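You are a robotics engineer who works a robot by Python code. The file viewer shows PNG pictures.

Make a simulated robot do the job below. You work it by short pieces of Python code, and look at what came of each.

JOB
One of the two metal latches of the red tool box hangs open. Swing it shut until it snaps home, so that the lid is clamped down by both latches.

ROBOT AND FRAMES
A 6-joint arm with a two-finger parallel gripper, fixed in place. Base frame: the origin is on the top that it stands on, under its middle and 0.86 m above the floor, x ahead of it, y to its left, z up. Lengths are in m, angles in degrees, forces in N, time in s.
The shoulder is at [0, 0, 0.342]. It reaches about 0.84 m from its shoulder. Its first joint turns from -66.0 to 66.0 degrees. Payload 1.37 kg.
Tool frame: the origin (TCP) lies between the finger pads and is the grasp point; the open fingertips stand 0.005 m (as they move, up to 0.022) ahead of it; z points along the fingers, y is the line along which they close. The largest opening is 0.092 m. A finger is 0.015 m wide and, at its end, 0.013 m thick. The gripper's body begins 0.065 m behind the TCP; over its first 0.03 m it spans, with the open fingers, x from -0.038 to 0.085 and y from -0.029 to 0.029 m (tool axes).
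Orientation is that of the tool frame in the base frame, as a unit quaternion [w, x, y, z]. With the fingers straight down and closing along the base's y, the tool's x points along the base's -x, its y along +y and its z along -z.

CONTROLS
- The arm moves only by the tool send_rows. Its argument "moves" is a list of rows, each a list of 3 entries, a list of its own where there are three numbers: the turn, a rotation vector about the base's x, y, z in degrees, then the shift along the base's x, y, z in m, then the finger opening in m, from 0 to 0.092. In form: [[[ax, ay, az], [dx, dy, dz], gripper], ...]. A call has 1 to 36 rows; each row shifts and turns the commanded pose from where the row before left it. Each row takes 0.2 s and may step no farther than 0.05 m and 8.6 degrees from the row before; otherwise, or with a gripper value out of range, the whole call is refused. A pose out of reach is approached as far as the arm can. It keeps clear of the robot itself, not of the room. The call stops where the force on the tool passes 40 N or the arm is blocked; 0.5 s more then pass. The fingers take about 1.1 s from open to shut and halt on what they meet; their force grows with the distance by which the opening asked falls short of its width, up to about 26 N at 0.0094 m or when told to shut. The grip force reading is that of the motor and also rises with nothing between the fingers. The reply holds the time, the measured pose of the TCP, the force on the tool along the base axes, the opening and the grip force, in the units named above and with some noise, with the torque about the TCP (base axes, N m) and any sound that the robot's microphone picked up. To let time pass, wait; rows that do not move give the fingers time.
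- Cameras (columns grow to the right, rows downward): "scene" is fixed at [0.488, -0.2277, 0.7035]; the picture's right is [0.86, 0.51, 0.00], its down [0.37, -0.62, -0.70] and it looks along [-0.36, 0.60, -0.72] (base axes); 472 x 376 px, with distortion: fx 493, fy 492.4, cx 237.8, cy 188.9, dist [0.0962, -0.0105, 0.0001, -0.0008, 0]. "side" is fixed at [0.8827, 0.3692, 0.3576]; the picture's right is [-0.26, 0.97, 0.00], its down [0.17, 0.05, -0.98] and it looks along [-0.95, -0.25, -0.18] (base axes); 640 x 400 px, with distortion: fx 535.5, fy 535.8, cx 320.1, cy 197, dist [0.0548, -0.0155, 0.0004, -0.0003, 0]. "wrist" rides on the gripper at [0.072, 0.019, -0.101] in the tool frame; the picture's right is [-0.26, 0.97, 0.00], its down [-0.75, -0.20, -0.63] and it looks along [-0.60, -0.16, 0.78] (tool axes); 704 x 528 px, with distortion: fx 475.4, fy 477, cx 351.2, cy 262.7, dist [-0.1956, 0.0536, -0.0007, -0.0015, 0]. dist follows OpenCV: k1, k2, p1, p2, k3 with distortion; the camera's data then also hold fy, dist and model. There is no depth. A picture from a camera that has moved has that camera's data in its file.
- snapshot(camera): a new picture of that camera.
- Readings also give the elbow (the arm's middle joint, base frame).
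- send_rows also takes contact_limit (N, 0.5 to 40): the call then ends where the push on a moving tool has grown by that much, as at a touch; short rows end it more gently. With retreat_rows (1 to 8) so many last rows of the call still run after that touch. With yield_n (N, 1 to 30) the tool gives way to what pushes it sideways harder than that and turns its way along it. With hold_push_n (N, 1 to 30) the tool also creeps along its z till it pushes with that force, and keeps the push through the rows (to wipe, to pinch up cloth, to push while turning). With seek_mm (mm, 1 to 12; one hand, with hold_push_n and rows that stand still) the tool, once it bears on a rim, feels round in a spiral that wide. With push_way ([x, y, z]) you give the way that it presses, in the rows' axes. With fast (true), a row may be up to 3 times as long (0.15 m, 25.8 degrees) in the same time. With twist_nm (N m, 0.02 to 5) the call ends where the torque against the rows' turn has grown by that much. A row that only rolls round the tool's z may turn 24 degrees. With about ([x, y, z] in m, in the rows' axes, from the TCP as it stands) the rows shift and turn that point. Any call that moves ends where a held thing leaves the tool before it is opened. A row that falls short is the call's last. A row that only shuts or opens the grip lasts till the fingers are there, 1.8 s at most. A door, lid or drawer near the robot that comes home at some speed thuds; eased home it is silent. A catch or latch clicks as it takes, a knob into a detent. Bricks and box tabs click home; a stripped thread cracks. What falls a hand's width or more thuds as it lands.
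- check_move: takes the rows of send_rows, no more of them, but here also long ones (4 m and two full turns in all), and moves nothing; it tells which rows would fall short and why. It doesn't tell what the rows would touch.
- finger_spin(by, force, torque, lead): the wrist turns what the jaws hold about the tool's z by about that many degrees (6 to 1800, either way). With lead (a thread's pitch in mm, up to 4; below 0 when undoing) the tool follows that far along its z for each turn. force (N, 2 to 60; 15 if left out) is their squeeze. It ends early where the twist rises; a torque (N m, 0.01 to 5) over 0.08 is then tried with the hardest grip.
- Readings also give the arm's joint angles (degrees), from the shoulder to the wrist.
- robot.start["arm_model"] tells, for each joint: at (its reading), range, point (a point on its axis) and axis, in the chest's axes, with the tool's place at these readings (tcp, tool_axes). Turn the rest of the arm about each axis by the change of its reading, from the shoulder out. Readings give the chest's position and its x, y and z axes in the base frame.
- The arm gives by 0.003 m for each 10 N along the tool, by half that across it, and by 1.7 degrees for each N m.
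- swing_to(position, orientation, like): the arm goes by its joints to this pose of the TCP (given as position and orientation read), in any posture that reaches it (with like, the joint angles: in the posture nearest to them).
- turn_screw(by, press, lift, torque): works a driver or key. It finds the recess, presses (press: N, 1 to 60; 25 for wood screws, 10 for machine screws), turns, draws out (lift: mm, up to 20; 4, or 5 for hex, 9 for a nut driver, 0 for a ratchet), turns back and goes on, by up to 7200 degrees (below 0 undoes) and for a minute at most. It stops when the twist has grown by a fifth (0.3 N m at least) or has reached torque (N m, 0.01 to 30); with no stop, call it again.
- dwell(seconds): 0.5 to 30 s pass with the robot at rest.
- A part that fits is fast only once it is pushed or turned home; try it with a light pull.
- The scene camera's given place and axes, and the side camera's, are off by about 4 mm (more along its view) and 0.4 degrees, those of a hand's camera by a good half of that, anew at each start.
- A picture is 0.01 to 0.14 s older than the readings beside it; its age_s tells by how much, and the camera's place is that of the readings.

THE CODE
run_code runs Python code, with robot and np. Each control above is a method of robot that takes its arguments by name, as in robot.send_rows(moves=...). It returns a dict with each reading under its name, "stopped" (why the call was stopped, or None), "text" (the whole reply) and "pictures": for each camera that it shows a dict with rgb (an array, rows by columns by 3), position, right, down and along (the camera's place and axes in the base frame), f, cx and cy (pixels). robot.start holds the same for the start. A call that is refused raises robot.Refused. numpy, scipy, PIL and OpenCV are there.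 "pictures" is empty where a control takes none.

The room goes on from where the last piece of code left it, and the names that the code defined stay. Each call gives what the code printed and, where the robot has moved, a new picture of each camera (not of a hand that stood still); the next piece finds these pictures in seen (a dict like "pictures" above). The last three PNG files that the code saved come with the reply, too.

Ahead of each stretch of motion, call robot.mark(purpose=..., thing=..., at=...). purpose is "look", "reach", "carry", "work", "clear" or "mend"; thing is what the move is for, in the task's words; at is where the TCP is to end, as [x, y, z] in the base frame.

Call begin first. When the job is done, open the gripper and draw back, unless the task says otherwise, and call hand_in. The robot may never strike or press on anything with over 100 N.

Request:
begin()

```text
The code runs in /workdir/runs/start0.
t: 0.0
position: [0.3265, 0.2985, 0.3185]
orientation: [0.0, 0.0, 1.0, 0.001]
ft_force: [-0.1, -0.7, -0.2]
ft_torque: [-0.02, 0.0, 0.03]
grip_width: 0.0922
grasp_force: 0.0
joint angles: [-42.3, 27.5, 0.0, 96.8, 0.1, 55.6, 42.3]
elbow: [0.1427, 0.1311, 0.6471]
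chest position: [-0.0003, -0.0006, 0.3412]
chest axes: [[1.0, 0.0, 0.0], [0.0, 1.0, 0.0], [0.0, 0.0, 1.0]]
at 0 s; pictures: scene, wrist, side
```

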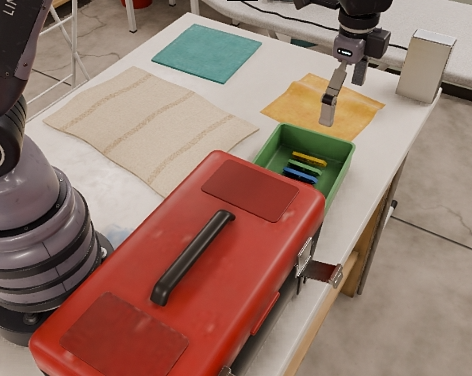

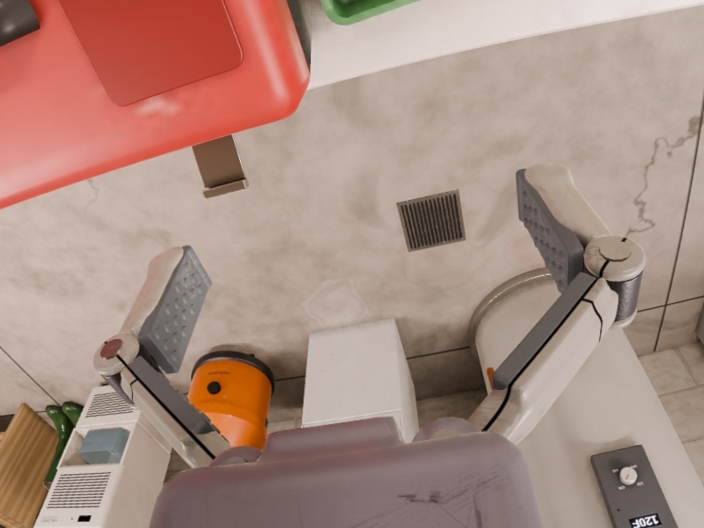

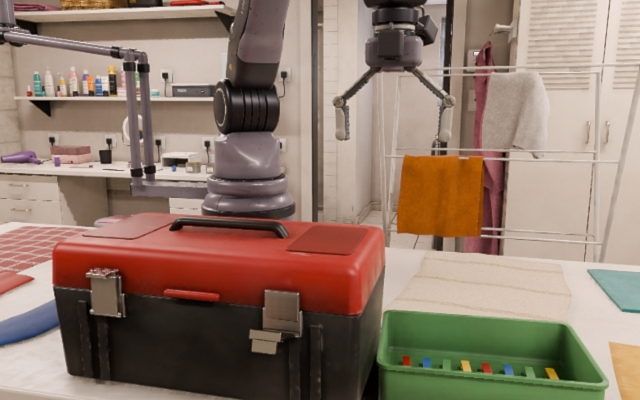

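```python
from PIL import Image
import cv2
P=robot.start['pictures']
for k,v in P.items():
    print(k,{a:b for a,b in v.items() if a!='rgb'})
print(robot.start['arm_model'])
def crop(p,box,s,name):
    im=Image.fromarray(p['rgb']).crop(box)
    im=im.resize((im.width*s,im.height*s),Image.BICUBIC)
    im.save(name)
crop(P['scene'],(270,210,370,320),9,'a.png')
crop(P['side'],(220,270,340,380),8,'b.png')
crop(P['side'],(60,245,180,355),8,'c.png')
```

```text
scene {'position': array([ 0.488 , -0.2277,  0.7035]), 'right': array([0.8577, 0.5141, 0.    ]), 'down': array([ 0.3692, -0.6159, -0.6959]), 'along': array([-0.3578,  0.5969, -0.7181]), 'f': 493.0, 'cx': 237.8, 'cy': 188.9, 'fy': 492.4, 'dist': array([ 0.0962, -0.0105,  0.0001, -0.0008,  0.    ]), 'model': 'radial', 'age_s': 0.037}
wrist {'position': array([0.2557, 0.3164, 0.4191]), 'right': array([0.2614, 0.9653, 0.0016]), 'down': array([ 0.7537, -0.2052,  0.6243]), 'along': array([ 0.603 , -0.162 , -0.7811]), 'f': 475.4, 'cx': 351.2, 'cy': 262.7, 'fy': 477.0, 'dist': array([-0.1956,  0.0536, -0.0007, -0.0015,  0.    ]), 'model': 'radial', 'age_s': 0.032}
side {'position': array([0.8827, 0.3692, 0.3576]), 'right': array([-0.2583,  0.9661,  0.    ]), 'down': array([ 0.1725,  0.0461, -0.9839]), 'along': array([-0.9505, -0.2542, -0.1786]), 'f': 535.5, 'cx': 320.1, 'cy': 197.0, 'fy': 535.8, 'dist': array([ 0.0548, -0.0155,  0.0004, -0.0003,  0.    ]), 'model': 'radial', 'age_s': 0.033}
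{'at': [-42.32, 27.49, 0.0, 96.84, 0.08, 55.6, 42.26], 'range': [[-64.0, 64.0], [-84.0, 118.0], [0.0, 0.0], [2.0, 147.0], [-164.0, 164.0], [-115.0, 115.0], [-172.0, 172.0]], 'point': [[0.0, 0.0, -0.122], [0.0, 0.0, 0.0], [0.0367, 0.0334, 0.0954], [0.1423, 0.1296, 0.3039], [0.21, 0.1913, 0.2782], [0.3269, 0.2978, 0.1702], [0.327, 0.2979, 0.1022]], 'axis': [[0.0, 0.0, -1.0], [-0.6733, 0.7393, 0.0], [0.0, 0.0, 0.0], [-0.6733, 0.7393, 0.0], [0.6105, 0.556, -0.564], [-0.6728, 0.7399, 0.0011], [0.0, 0.0016, -1.0]], 'slides': [False, False, False, False, False, False, False], 'tcp': [0.327, 0.2981, -0.0238], 'tool_axes': [[-1.0, -0.0004, 0.0], [-0.0004, 1.0, 0.0016], [0.0, 0.0016, -1.0]]}
at 0 s; pictures: a.png, b.png, c.png
```

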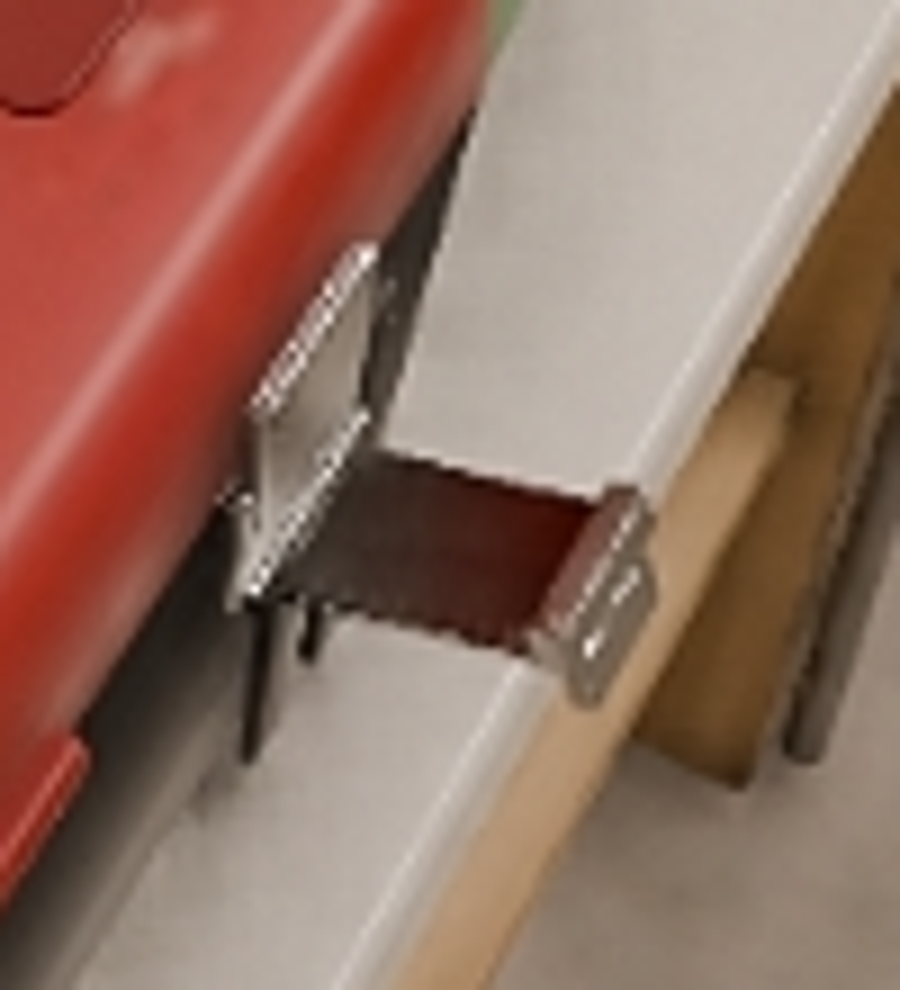

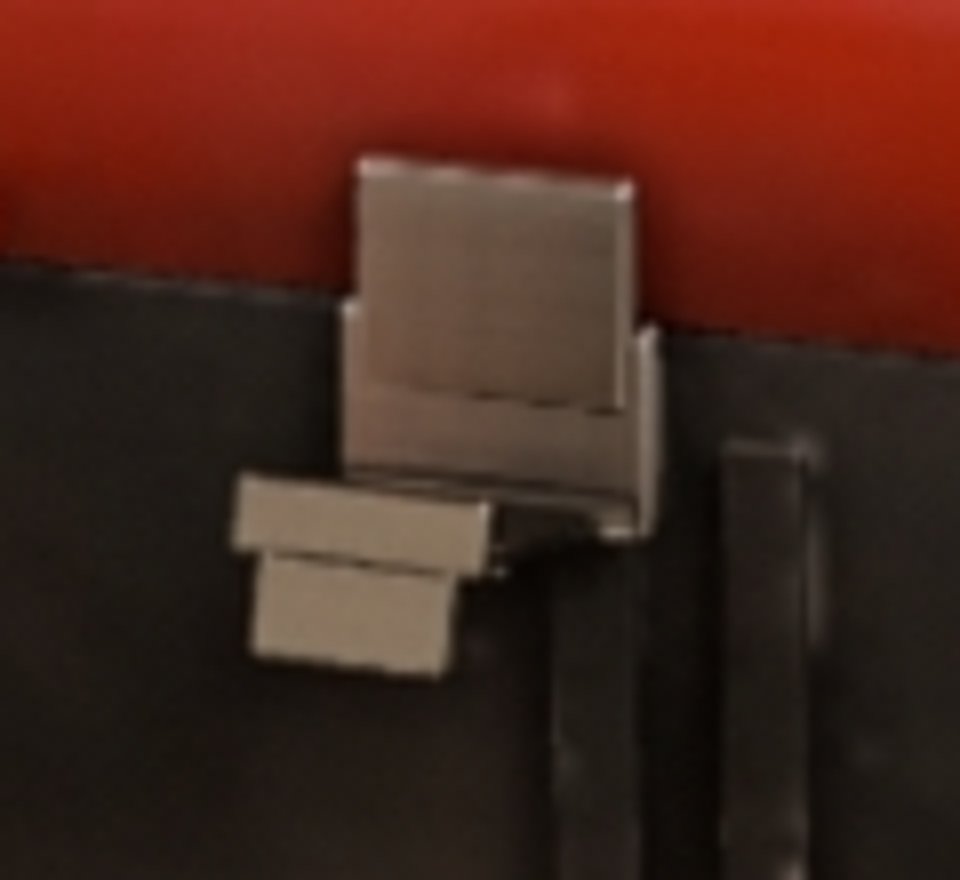

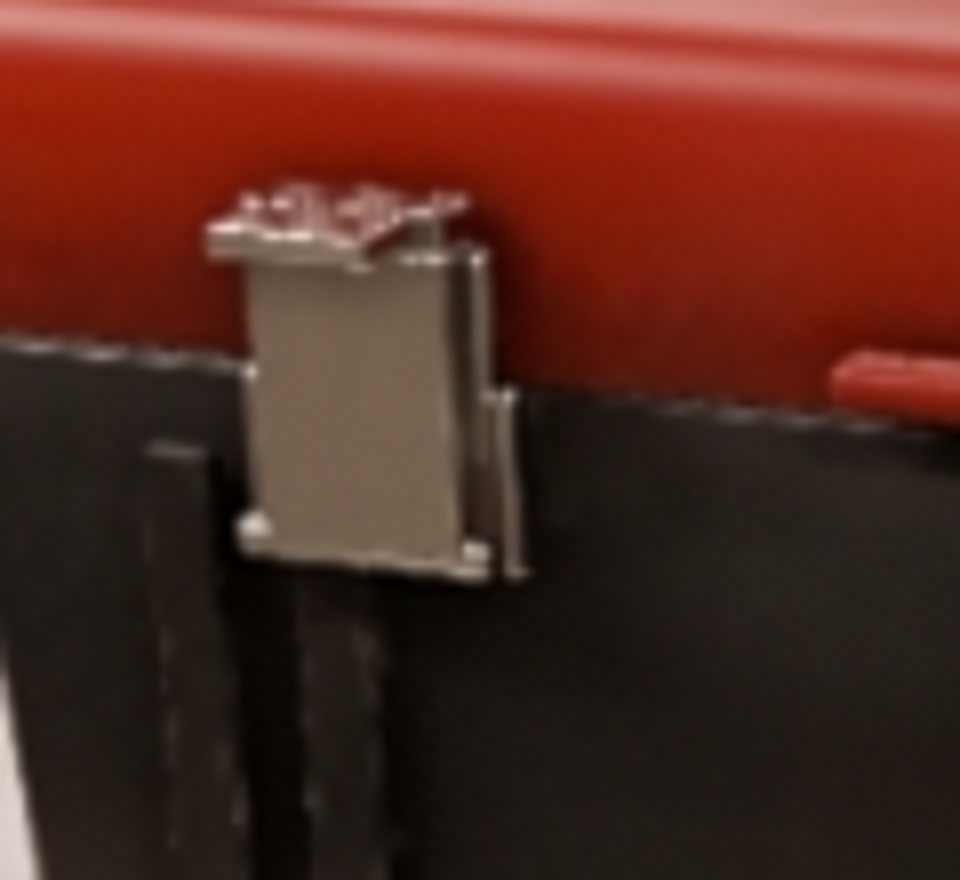

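```python
def K(p): return np.array([[p['f'],0,p['cx']],[0,p['fy'],p['cy']],[0,0,1]])
def Rm(p): return np.array([p['right'],p['down'],p['along']])
def ray(p,uv):
    n=cv2.undistortPointsIter(np.array([[uv]],float),K(p),np.array(p['dist']),None,None,(3,100,1e-9))[0,0]
    d=Rm(p).T@np.array([n[0],n[1],1]); return np.array(p['position']),d/np.linalg.norm(d)
def proj(p,X):
    X=np.atleast_2d(X); c=(X-p['position'])@Rm(p).T
    return cv2.projectPoints(c,np.zeros(3),np.zeros(3),K(p),np.array(p['dist']))[0][:,0]
def tri(obs):
    A=np.zeros((3,3));b=np.zeros(3);rs=[]
    for p,uv in obs:
        o,d=ray(p,uv);M=np.eye(3)-np.outer(d,d);A+=M;b+=M@o;rs.append((o,M))
    X=np.linalg.solve(A,b)
    return X.round(4),[round(float(np.linalg.norm(M@(X-o))),4) for o,M in rs]
a=lambda x,y:(P['scene'],(270+x/9-.5,210+y/9-.5))
b=lambda x,y:(P['side'],(220+x/8-.5,270+y/8-.5))
print('keeper TL',tri([a(258,410),b(362,162)]))
print('keeper TR',tri([a(372,248),b(625,188)]))
print('hook TL',tri([a(535,635),b(240,477)]))
print('hook TR',tri([a(640,492),b(488,505)]))
print('tab BL',tri([a(592,708),b(253,655)]))
print('tab BR',tri([a(657,600),b(443,677)]))
print('hinge R',tri([a(368,420),b(625,520)]))
crop(P['wrist'],(170,110,280,220),8,'a.png')
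crop(P['scene'],(180,300,300,376),8,'b.png')
```

```text
keeper TL (array([0.3501, 0.1642, 0.1509]), [0.0012, 0.0012])
keeper TR (array([0.3513, 0.2023, 0.1509]), [0.0007, 0.0007])
hook TL (array([0.3985, 0.1656, 0.1259]), [0.0013, 0.0013])
hook TR (array([0.4014, 0.1993, 0.1265]), [0.0002, 0.0002])
tab BL (array([0.4084, 0.1709, 0.1069]), [0.0012, 0.0012])
tab BR (array([0.4088, 0.1958, 0.1067]), [0.0003, 0.0003])
hinge R (array([0.3552, 0.2038, 0.1054]), [0.0014, 0.0014])
at 0 s; pictures: a.png, b.png
```

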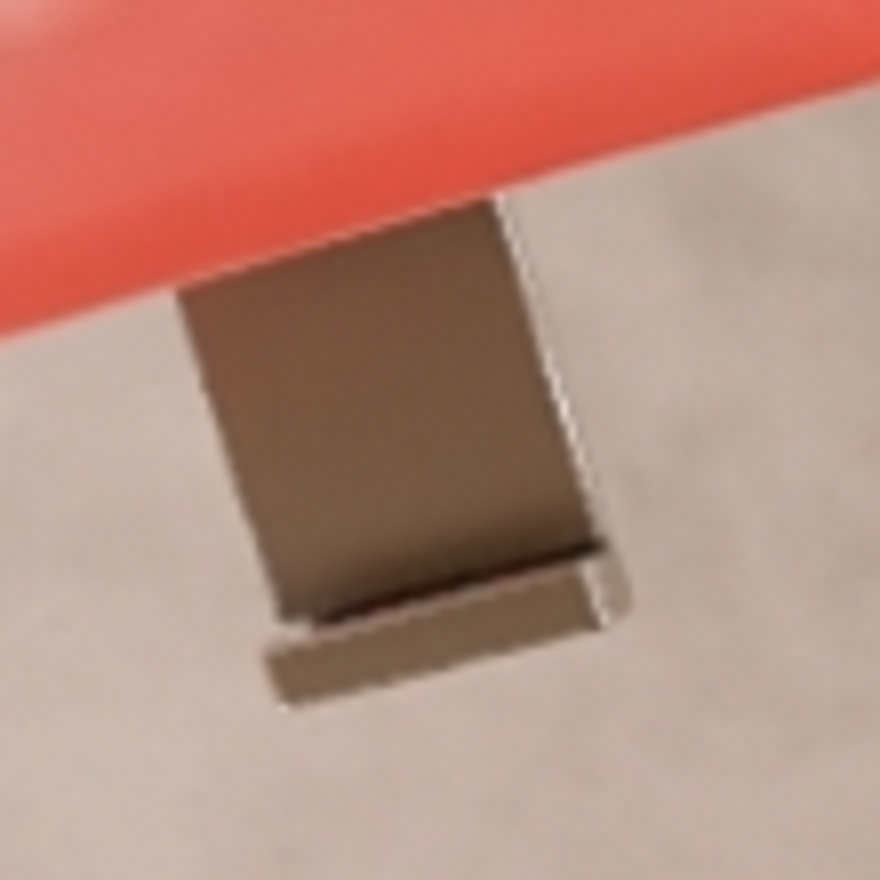

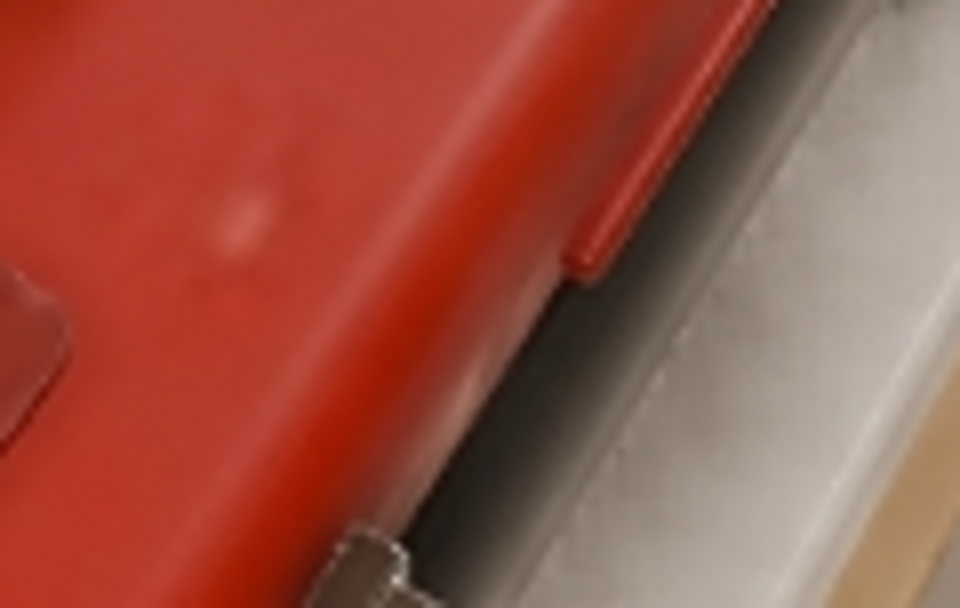

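```python
def avg(cam,n=8):
    ps=[robot.snapshot(camera=cam)['pictures'][cam] for i in range(n)]
    p=dict(ps[-1]); p['rgb']=np.mean([q['rgb'].astype(float) for q in ps],0).round().astype(np.uint8); return p
P0={c:avg(c) for c in ['scene','side','wrist']}
S,D,W=P0['scene'],P0['side'],P0['wrist']
# lid's dark panel corners
print('panel front-left',tri([(S,(275,222)),(D,(286,250)),(W,(116,107))]))
print('panel front-right',tri([(S,(300,188)),(D,(352,255)),(W,(244,64))]))
print('panel back-right',tri([(S,(226,158)),(D,(368,229))]))
print('panel back-left',tri([(S,(200,189)),(D,(312,225))]))
w=lambda x,y:(P['wrist'],(170+x/8-.5,110+y/8-.5))
print('hook TL',tri([a(535,635),b(240,477),w(285,708)]))
print('hook TR',tri([a(640,492),b(488,505),w(606,626)]))
def onplane(o_,ax,val):
    o,d=ray(*o_); return (o+d*(val-o[ax])/d[ax]).round(4)
c=lambda x,y:(P['side'],(60+x/8-.5,245+y/8-.5))
print('closed keeper TR',onplane(c(480,255),2,0.151),onplane(b(625,188),2,0.151))
for nm,q in dict(keepTR=(480,255),pinL=(250,535),pinR=(476,562),plateTL=(248,262),plateTR=(445,265),tabL=(210,232),tabR=(358,243),hookback=(465,203),baseTR=(505,395),baseBR=(515,573)).items():
    print(nm,[onplane(c(*q),0,x) for x in (0.345,0.355,0.367)])
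def crop2(p,box,s,name,g=1.0,pts=None):
    im=(255*(p['rgb']/255.)**g).astype(np.uint8)
    im=Image.fromarray(im).crop(box); im=np.array(im.resize((im.width*s,im.height*s),Image.LANCZOS))
    if pts is not None:
        for L in pts:
            uv=(proj(p,np.array(L))+.5-np.array(box[:2]))*s
            cv2.polylines(im,[uv.round().astype(np.int32)],False,(0,255,0),1,cv2.LINE_AA)
    Image.fromarray(im).save(name)
crop2(S,(280,225,360,305),12,'a.png',0.7)
crop2(D,(235,280,315,360),12,'b.png',0.6)
crop2(D,(65,255,145,335),12,'c.png',0.6)
```

```text
panel front-left (array([0.3046, 0.1745, 0.1839]), [0.0018, 0.0014, 0.0017])
panel front-right (array([0.3049, 0.2514, 0.1842]), [0.002, 0.001, 0.0025])
panel back-right (array([0.1804, 0.2496, 0.1855]), [0.0011, 0.0011])
panel back-left (array([0.1845, 0.1716, 0.1872]), [0.0011, 0.0011])
hook TL (array([0.3979, 0.1666, 0.1247]), [0.001, 0.0022, 0.0017])
hook TR (array([0.3995, 0.1997, 0.1249]), [0.0018, 0.0013, 0.002])
closed keeper TR [ 0.3523 -0.0185  0.151 ] [0.3531 0.2023 0.151 ]
keepTR [array([ 0.345 , -0.0238,  0.1481]), array([ 0.355 , -0.0165,  0.152 ]), array([ 0.367 , -0.0078,  0.1567])]
pinL [array([ 0.345 , -0.0673,  0.0997]), array([ 0.355 , -0.0592,  0.1045]), array([ 0.367 , -0.0494,  0.1102])]
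pinR [array([ 0.345 , -0.0279,  0.0992]), array([ 0.355 , -0.0205,  0.104 ]), array([ 0.367 , -0.0116,  0.1098])]
plateTL [array([ 0.345 , -0.0641,  0.1437]), array([ 0.355 , -0.0561,  0.1477]), array([ 0.367 , -0.0464,  0.1525])]
plateTR [array([ 0.345 , -0.03  ,  0.1461]), array([ 0.355 , -0.0225,  0.15  ]), array([ 0.367 , -0.0136,  0.1547])]
tabL [array([ 0.345 , -0.0704,  0.148 ]), array([ 0.355 , -0.0622,  0.1519]), array([ 0.367 , -0.0524,  0.1566])]
tabR [array([ 0.345 , -0.0447,  0.1483]), array([ 0.355 , -0.037 ,  0.1522]), array([ 0.367 , -0.0278,  0.1569])]
hookback [array([ 0.345 , -0.0258,  0.1561]), array([ 0.355 , -0.0185,  0.1598]), array([ 0.367 , -0.0097,  0.1643])]
baseTR [array([ 0.345 , -0.0211,  0.1264]), array([ 0.355 , -0.0138,  0.1307]), array([ 0.367 , -0.0051,  0.1358])]
baseBR [array([ 0.345 , -0.0213,  0.0981]), array([ 0.355 , -0.014 ,  0.1029]), array([ 0.367 , -0.0053,  0.1087])]
at 0 s; pictures: a.png, b.png, c.png
```

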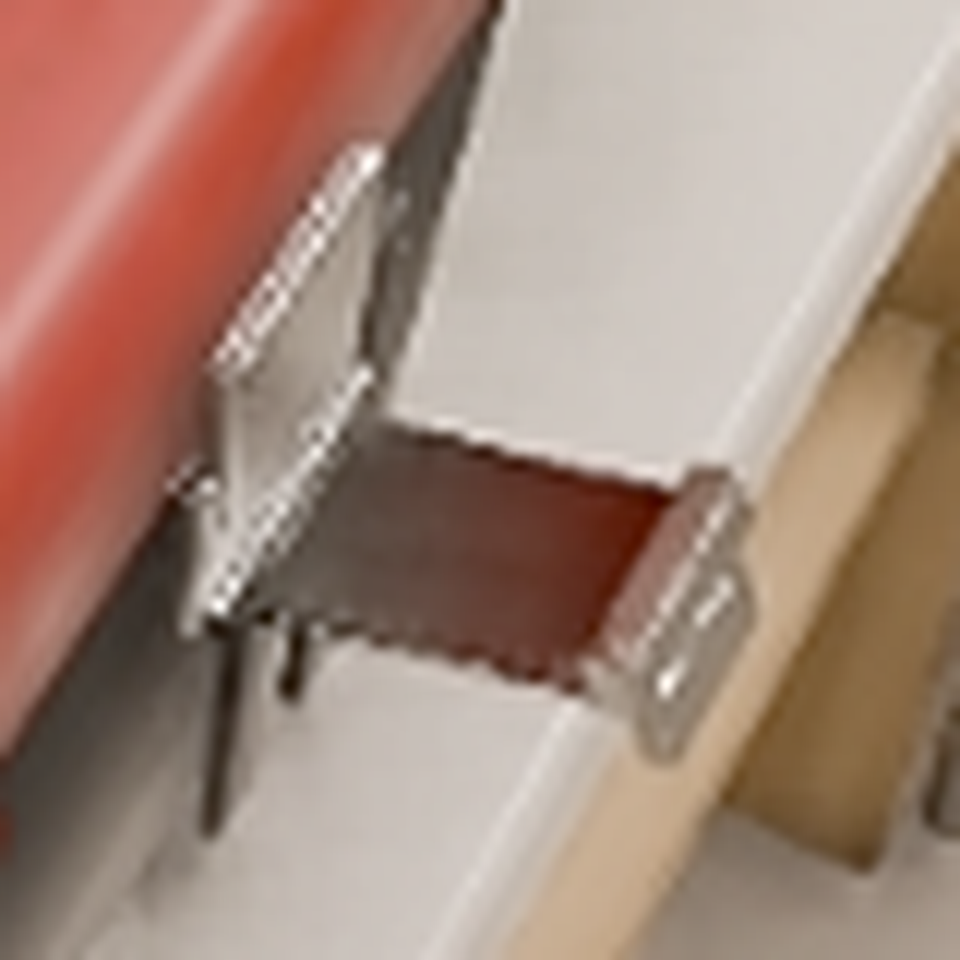

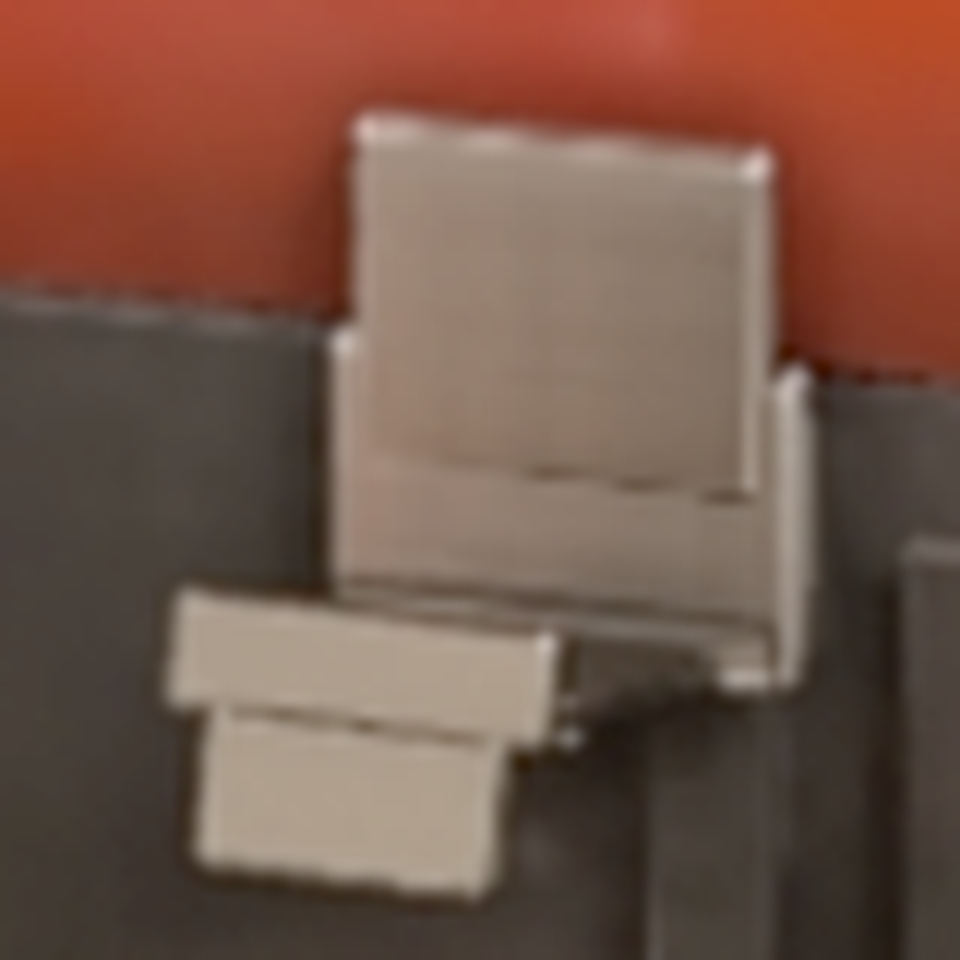

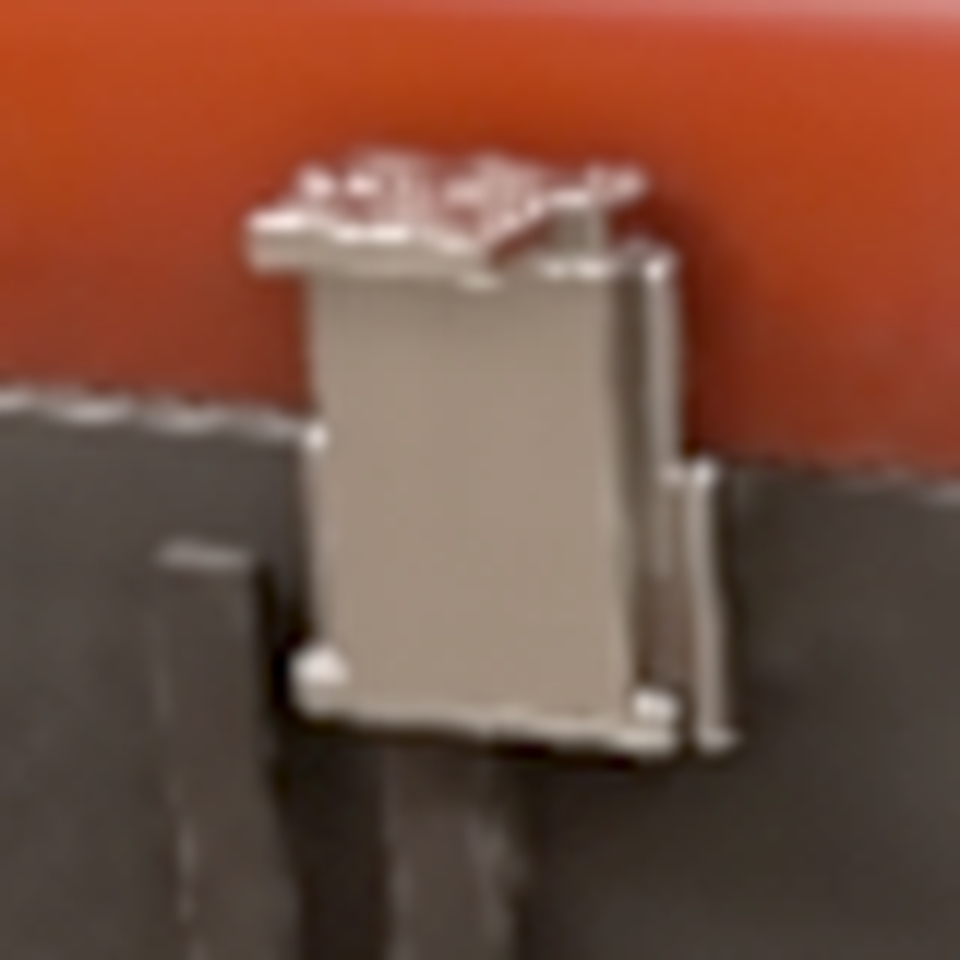

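```python
from scipy.spatial.transform import Rotation as Ro
p0=np.array(robot.start['position']); p3=np.array([0.444,0.183,0.112])
p1=np.array([0.39,0.24,0.30]); p2=np.array([0.455,0.183,0.21])
N=14
s=np.linspace(0,1,N+1); s=0.5*s+0.5*(3*s**2-2*s**3)
pts=np.array([(1-t)**3*p0+3*(1-t)**2*t*p1+3*(1-t)*t*t*p2+t**3*p3 for t in s])
rows=[[[0,float(40*(s[i+1]-s[i])),0],(pts[i+1]-pts[i]).tolist(),0.0] for i in range(N)]
print(pts.round(3), np.linalg.norm(np.diff(pts,axis=0),axis=1).max())
print(robot.check_move(moves=rows)['text'])
```

```text
[[0.326 0.298 0.318]
 [0.335 0.291 0.316]
 [0.345 0.281 0.311]
 [0.358 0.27  0.304]
 [0.372 0.257 0.293]
 [0.386 0.244 0.28 ]
 [0.4   0.231 0.264]
 [0.413 0.219 0.245]
 [0.424 0.208 0.224]
 [0.433 0.199 0.203]
 [0.44  0.192 0.181]
 [0.444 0.187 0.16 ]
 [0.445 0.185 0.141]
 [0.445 0.183 0.125]
 [0.444 0.183 0.112]] 0.025879967428540564
every row is in reach
at 0 s; pictures: scene, wrist, side
```

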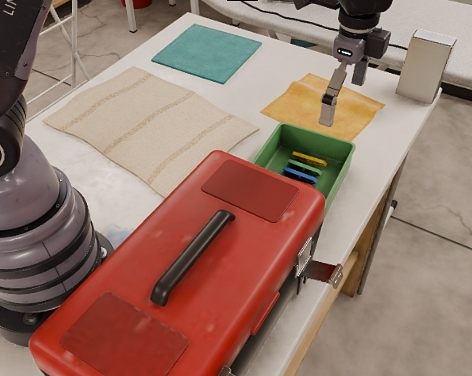

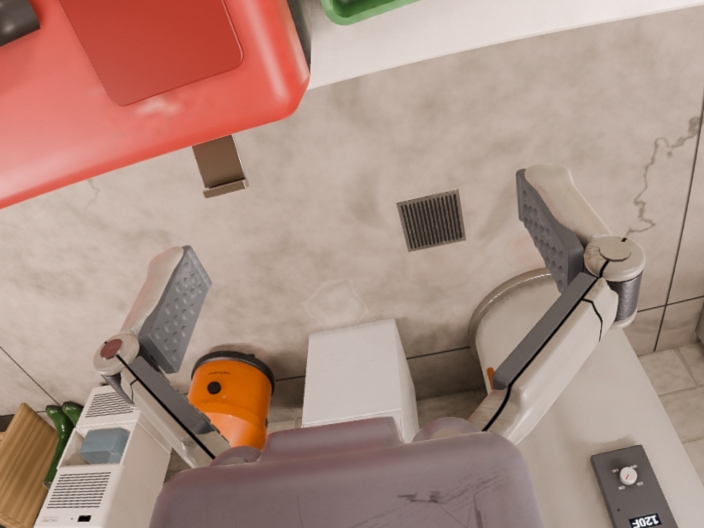

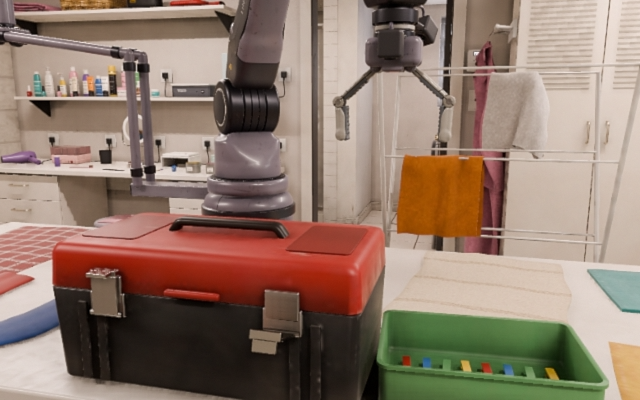

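```python
robot.mark(purpose='reach',thing='open metal latch of the red tool box',at=p3.tolist())
r=robot.send_rows(moves=rows); print(r['text'])
P1={c:avg(c,4) for c in ['scene','side','wrist']}
crop2(P1['scene'],(280,215,400,335),8,'a.png',0.7)
```

```text
t: 3.3
position: [0.4443, 0.1836, 0.1123]
orientation: [-0.34, 0.001, 0.94, 0.0]
ft_force: [0.6, -0.7, -0.4]
ft_torque: [-0.02, -0.04, 0.01]
grip_width: 0.0
grasp_force: 13.9
joint angles: [-17.8, 74.6, 0.0, 52.6, 11.3, 91.1, 14.2]
elbow: [0.3403, 0.1071, 0.4066]
joints allow a turn about the tool's z of: [150.0, -180.0]
chest position: [-0.0003, -0.0006, 0.3412]
chest axes: [[1.0, 0.0, 0.0], [0.0, 1.0, 0.0], [0.0, 0.0, 1.0]]
at 3 s; pictures: scene, wrist, side, a.png
```

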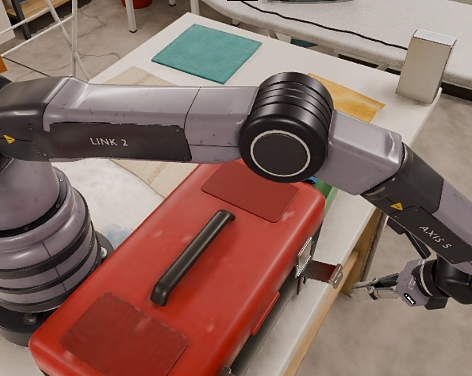

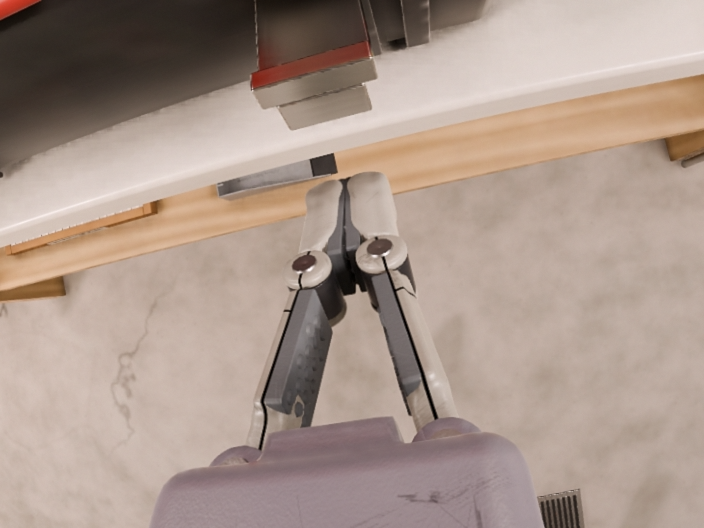

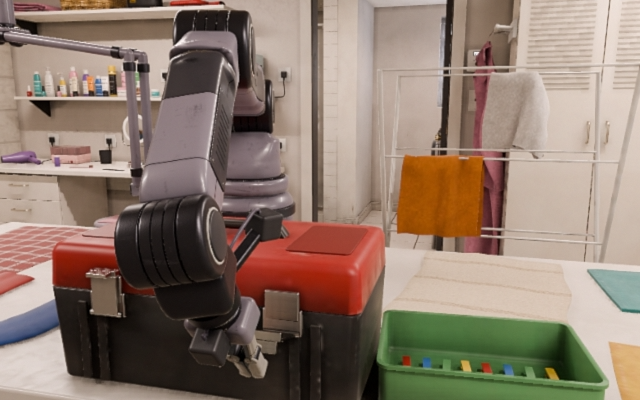

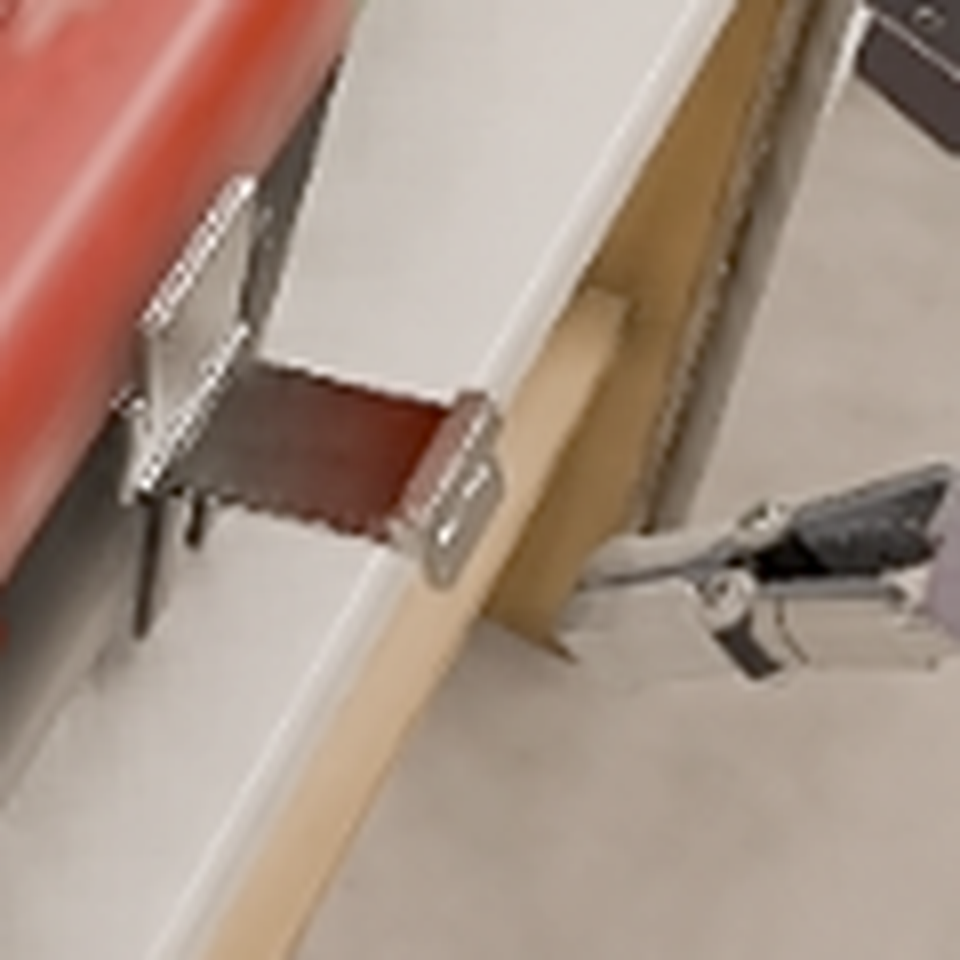

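```python
W1=P1['wrist'];S1=P1['scene']
a1=lambda x,y:(S1,(280+x/8-.5,215+y/8-.5))
print('tab BL',tri([a(592,708),b(253,655),(W1,(291,129))]))
print('tab BR',tri([a(657,600),b(443,677),(W1,(372,109))]))
print('hook TL',tri([a(535,635),b(240,477),w(285,708),(W1,(251,89))]))
print('hook TR',tri([a(640,492),b(488,505),w(606,626),(W1,(372,58))]))
tip,e=tri([a1(580,585),(W1,(345,179))]); print('tip',tip,e)
def pose(r):
    q=r['orientation']; return np.array(r['position']),Ro.from_quat([q[1],q[2],q[3],q[0]]).as_matrix()
p,R=pose(r); print(R.T@(tip-p))
kn,e=tri([a1(725,592),(W1,(304,263))]); print('knuckle',R.T@(kn-p),e)
kn,e=tri([a1(765,520),(W1,(380,246))]); print('knuckle',R.T@(kn-p),e)
H=np.array([0.3555,0.183,0.1035])
def latch(ang,H=H):
    t=np.radians(ang);u=np.array([np.cos(t),0,np.sin(t)]);n=np.array([np.sin(t),0,-np.cos(t)]);y=np.array([0,1,0])
    f=lambda A,B,C:H+A*u+B*n+C*y
    return [[f(0,0,-.017),f(.051,0,-.017),f(.051,0,.017),f(0,0,.017),f(0,0,-.017)],[f(.0515,0,-.012),f(.0515,.013,-.012),f(.0515,.013,.012),f(.0515,0,.012)]]
fing=[[p+R@np.array(v) for v in [(.0075,-.013,-.02),(.0075,-.013,.022),(.0075,.013,.022),(.0075,.013,-.02)]]]
crop2(W1,(220,0,450,300),3,'a.png',0.8,latch(18)+fing)
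crop2(S1,(280,215,400,335),8,'b.png',0.8,latch(18)+fing)
crop2(P1['side'],(210,280,320,390),8,'c.png',0.7,latch(18)+fing)
```

```text
tab BL (array([0.4082, 0.171 , 0.1068]), [0.0011, 0.0013, 0.0002])
tab BR (array([0.4086, 0.1954, 0.1068]), [0.0006, 0.0005, 0.0007])
hook TL (array([0.3988, 0.1667, 0.1241]), [0.0017, 0.0023, 0.0017, 0.0021])
hook TR (array([0.4002, 0.1993, 0.1244]), [0.0016, 0.0014, 0.0025, 0.0019])
tip [0.4269 0.1836 0.1092] [0.0005, 0.0005]
[ 1.13907638e-02 -3.06284721e-05  1.35136805e-02]
knuckle [ 0.01194256 -0.00810739 -0.02218886] [0.0017, 0.0017]
knuckle [ 0.01204999  0.00839293 -0.02289469] [0.0022, 0.0022]
at 3 s; pictures: a.png, b.png, c.png
```

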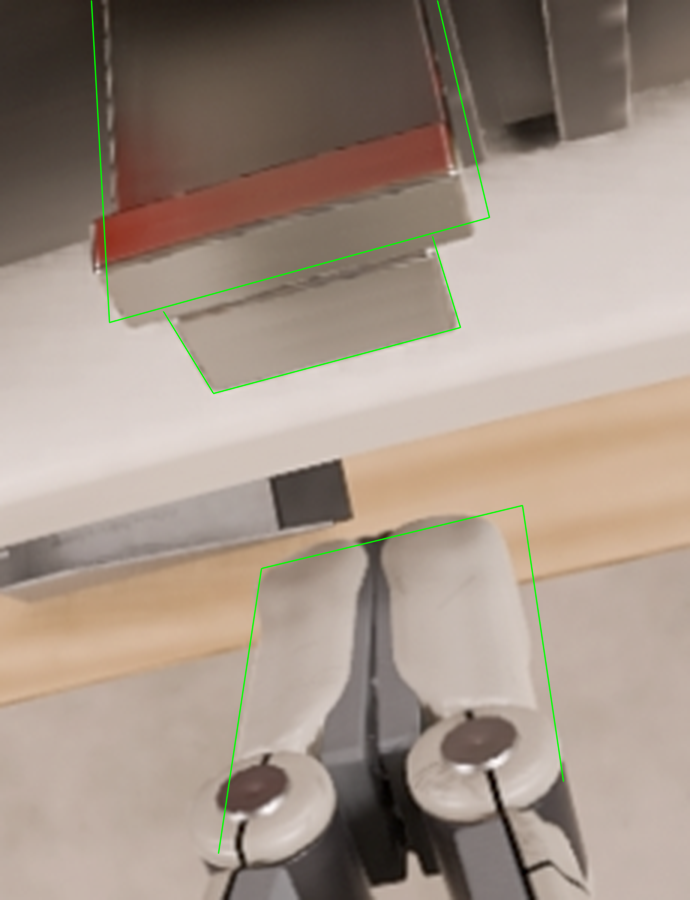

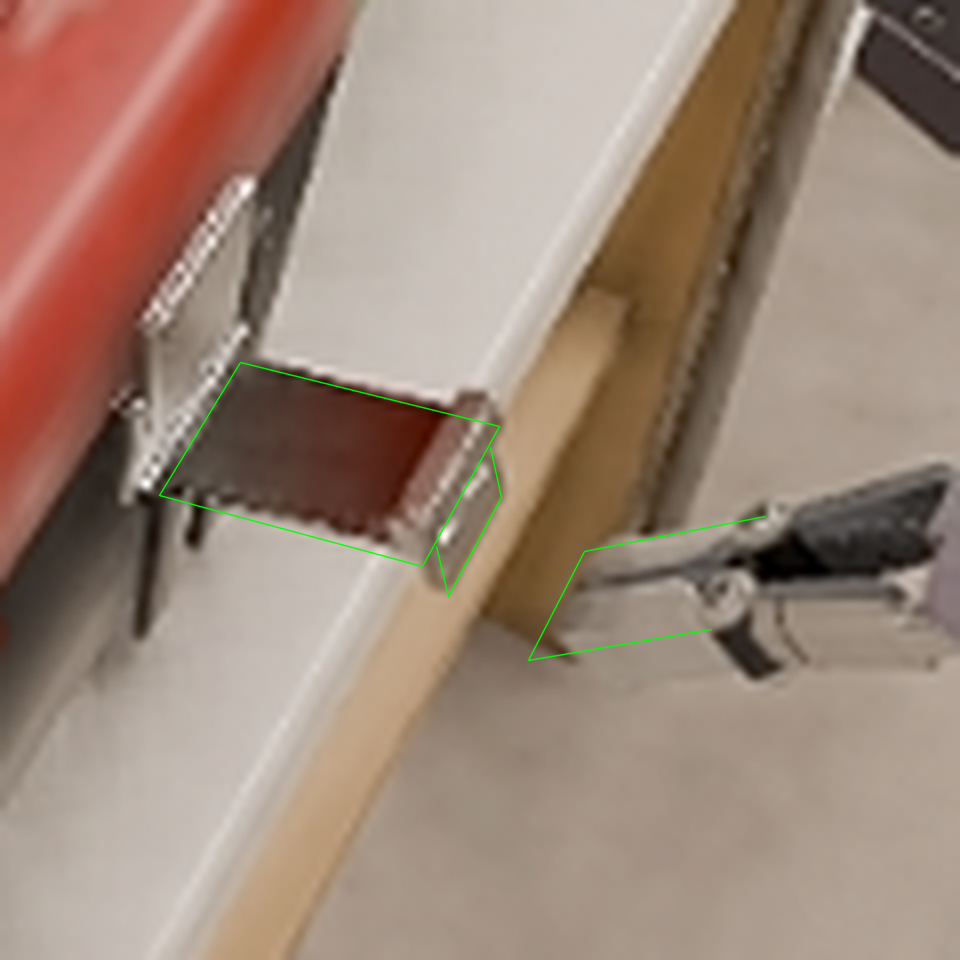

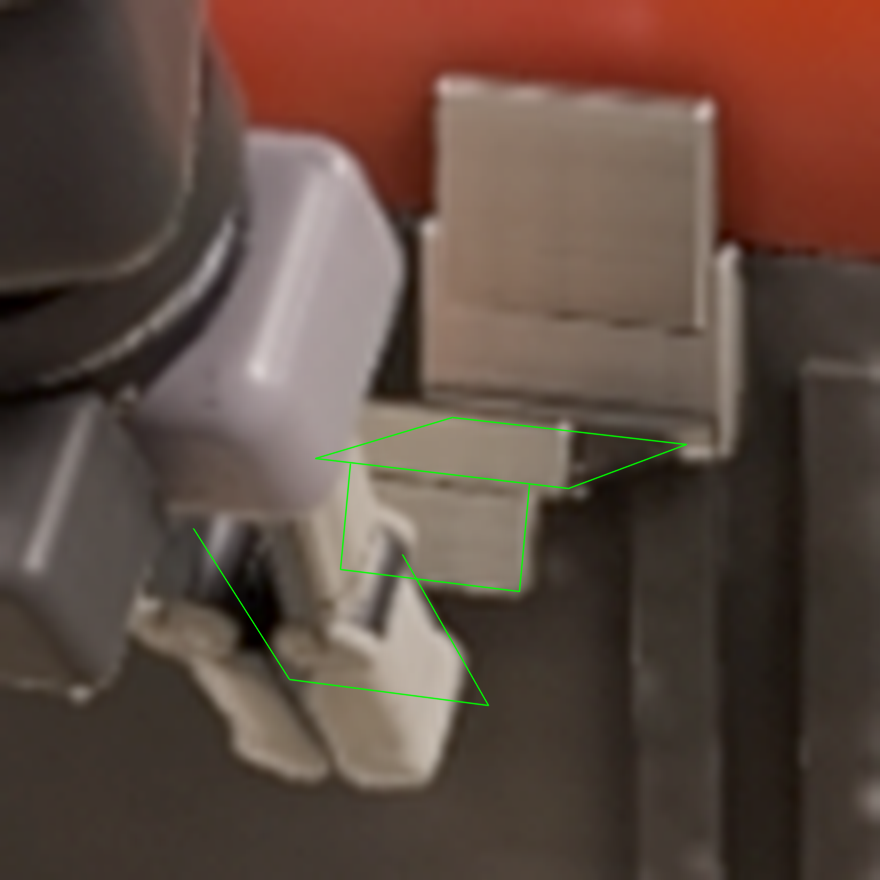

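```python
def tab(ang,A=0.050,B=0.013):
    t=np.radians(ang);return H+A*np.array([np.cos(t),0,np.sin(t)])+B*np.array([np.sin(t),0,-np.cos(t)])
def tcp(cp,th,c=(0.009,0.007)):
    t=np.radians(th);xh=np.array([-np.cos(t),0,np.sin(t)]);zh=np.array([-np.sin(t),0,-np.cos(t)])
    return np.array(cp)-c[0]*xh-c[1]*zh
way=[(tcp([0.422,0.183,0.106],40),40),(tcp([0.412,0.183,0.104],40),40)]
for ang in np.linspace(22,72,8):
    th=40-(ang-22)/50*15
    way.append((tcp(tab(ang),th),th))
cur,cth=p3.copy(),40;rows=[]
for q,th in way:
    rows.append([[0,float(th-cth),0],(q-cur).tolist(),0.0]);cur,cth=q,th
print(np.array([q for q,_ in way]).round(4))
robot.mark(purpose='work',thing='open metal latch of the red tool box',at=cur.tolist())
r=robot.send_rows(moves=rows,contact_limit=8); print(r['text'])
P2={c:avg(c,4) for c in ['scene','side','wrist']}
crop2(P2['wrist'],(220,50,480,330),3,'a.png',0.8,latch(72))
crop2(P2['scene'],(270,205,390,325),8,'b.png',0.8,latch(72))
```

```text
[[0.4334 0.183  0.1056]
 [0.4234 0.183  0.1036]
 [0.4181 0.183  0.1098]
 [0.4169 0.183  0.1165]
 [0.4149 0.183  0.123 ]
 [0.4121 0.183  0.1293]
 [0.4086 0.183  0.1351]
 [0.4045 0.183  0.1405]
 [0.3997 0.183  0.1454]
 [0.3944 0.183  0.1496]]
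t: 6.9
position: [0.3943, 0.1834, 0.1492]
orientation: [-0.215, 0.001, 0.977, -0.001]
ft_force: [0.3, 0.7, -0.2]
ft_torque: [0.0, -0.01, 0.01]
grip_width: 0.0
grasp_force: 13.6
joint angles: [-21.0, 54.5, 0.0, 86.6, 9.8, 62.6, 14.8]
elbow: [0.2878, 0.1093, 0.5243]
joints allow a turn about the tool's z of: [150.0, -180.0]
chest position: [-0.0003, -0.0006, 0.3412]
chest axes: [[1.0, 0.0, 0.0], [0.0, 1.0, 0.0], [0.0, 0.0, 1.0]]
at 7 s; pictures: scene, wrist, side, a.png, b.png
```

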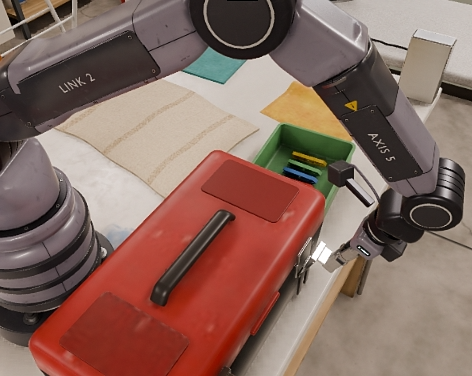

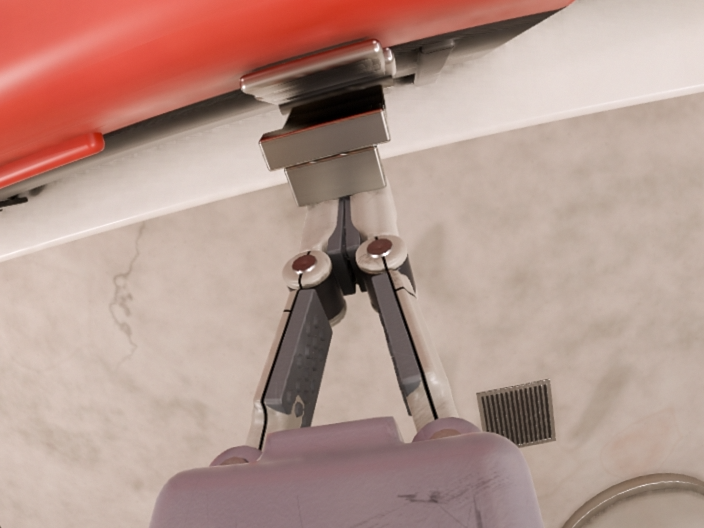

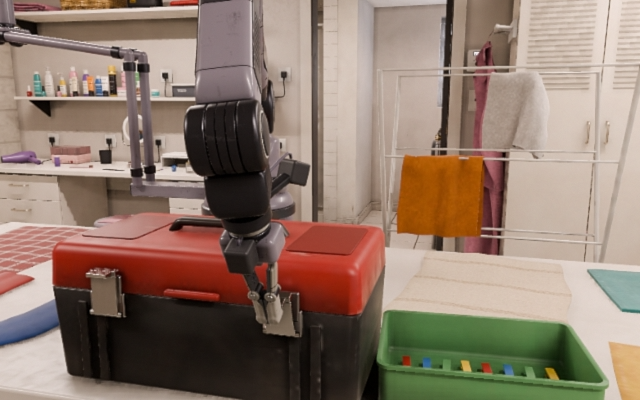

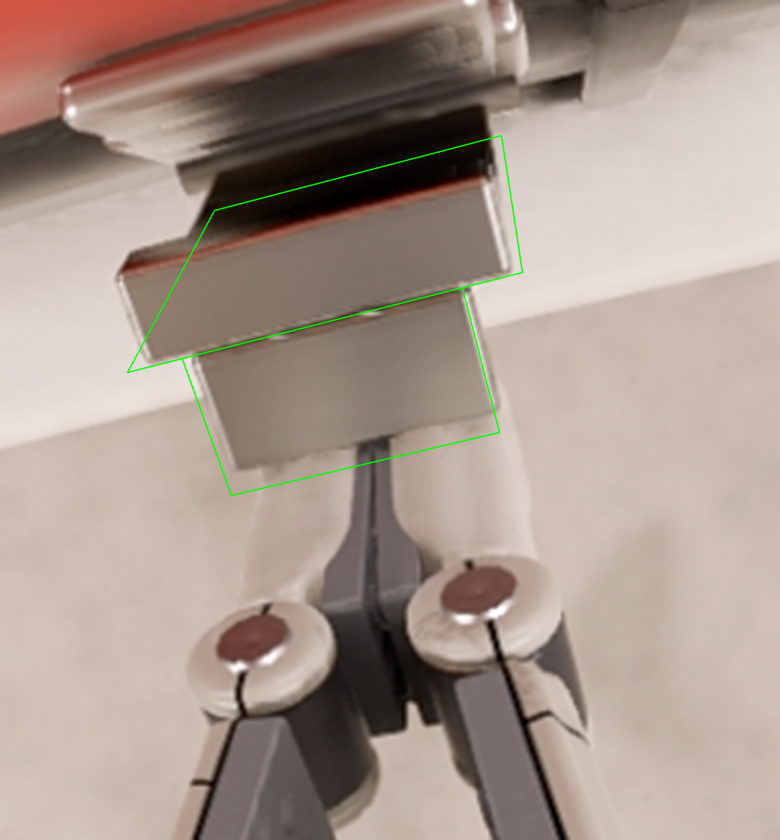

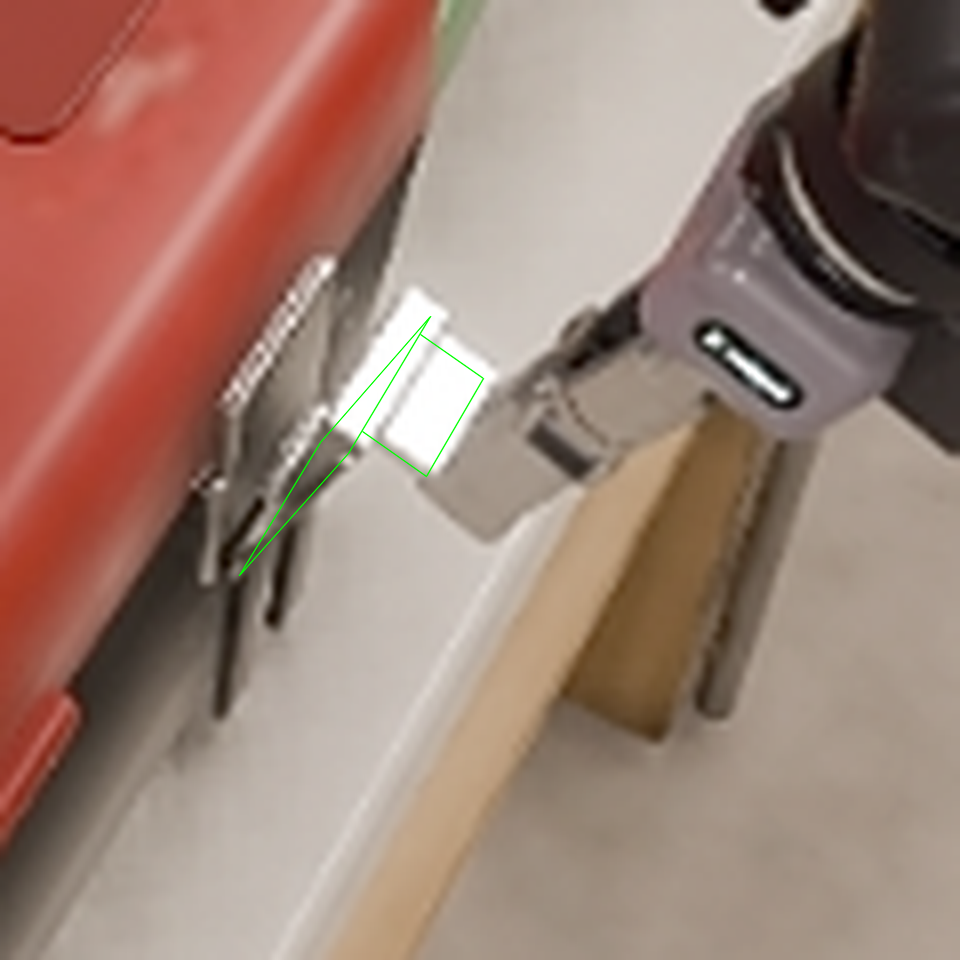

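```python
rows=[]
for i,ang in enumerate([77,81,85,88,91,93,95]):
    th=25-min(5,(ang-72)*0.3)
    q=tcp(tab(ang),th,(0.009,0.007-min(0.003,0.001*(i+1))))
    rows.append([[0,float(th-cth),0],(q-cur).tolist(),0.0]);cur,cth=q,th
    print(q.round(4))
robot.mark(purpose='work',thing='open metal latch of the red tool box',at=cur.tolist())
r=robot.send_rows(moves=rows,contact_limit=20); print(r['text'])
P3={c:avg(c,4) for c in ['scene','side','wrist']}
crop2(P3['wrist'],(220,50,480,330),3,'a.png',0.8,latch(90))
crop2(P3['scene'],(270,205,390,325),8,'b.png',0.8,latch(90))
crop2(P3['side'],(235,270,315,350),12,'c.png',0.6)
```

```text
[0.3901 0.183  0.1512]
[0.3864 0.183  0.1521]
[0.3826 0.183  0.1527]
[0.3801 0.183  0.1537]
[0.3775 0.183  0.1544]
[0.3757 0.183  0.1548]
[0.3739 0.183  0.1551]
t: 8.7
position: [0.3749, 0.1823, 0.1539]
orientation: [-0.174, 0.001, 0.985, 0.001]
ft_force: [2.4, -0.2, 0.6]
ft_torque: [0.01, -0.03, 0.01]
grip_width: 0.0
grasp_force: 20.4
joint angles: [-22.4, 49.6, 0.0, 95.8, 9.5, 53.5, 15.5]
elbow: [0.2705, 0.1105, 0.5513]
joints allow a turn about the tool's z of: [150.0, -180.0]
chest position: [-0.0003, -0.0006, 0.3412]
chest axes: [[1.0, 0.0, 0.0], [0.0, 1.0, 0.0], [0.0, 0.0, 1.0]]
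heard: click
at 9 s; pictures: scene, wrist, side, a.png, b.png, c.png
```

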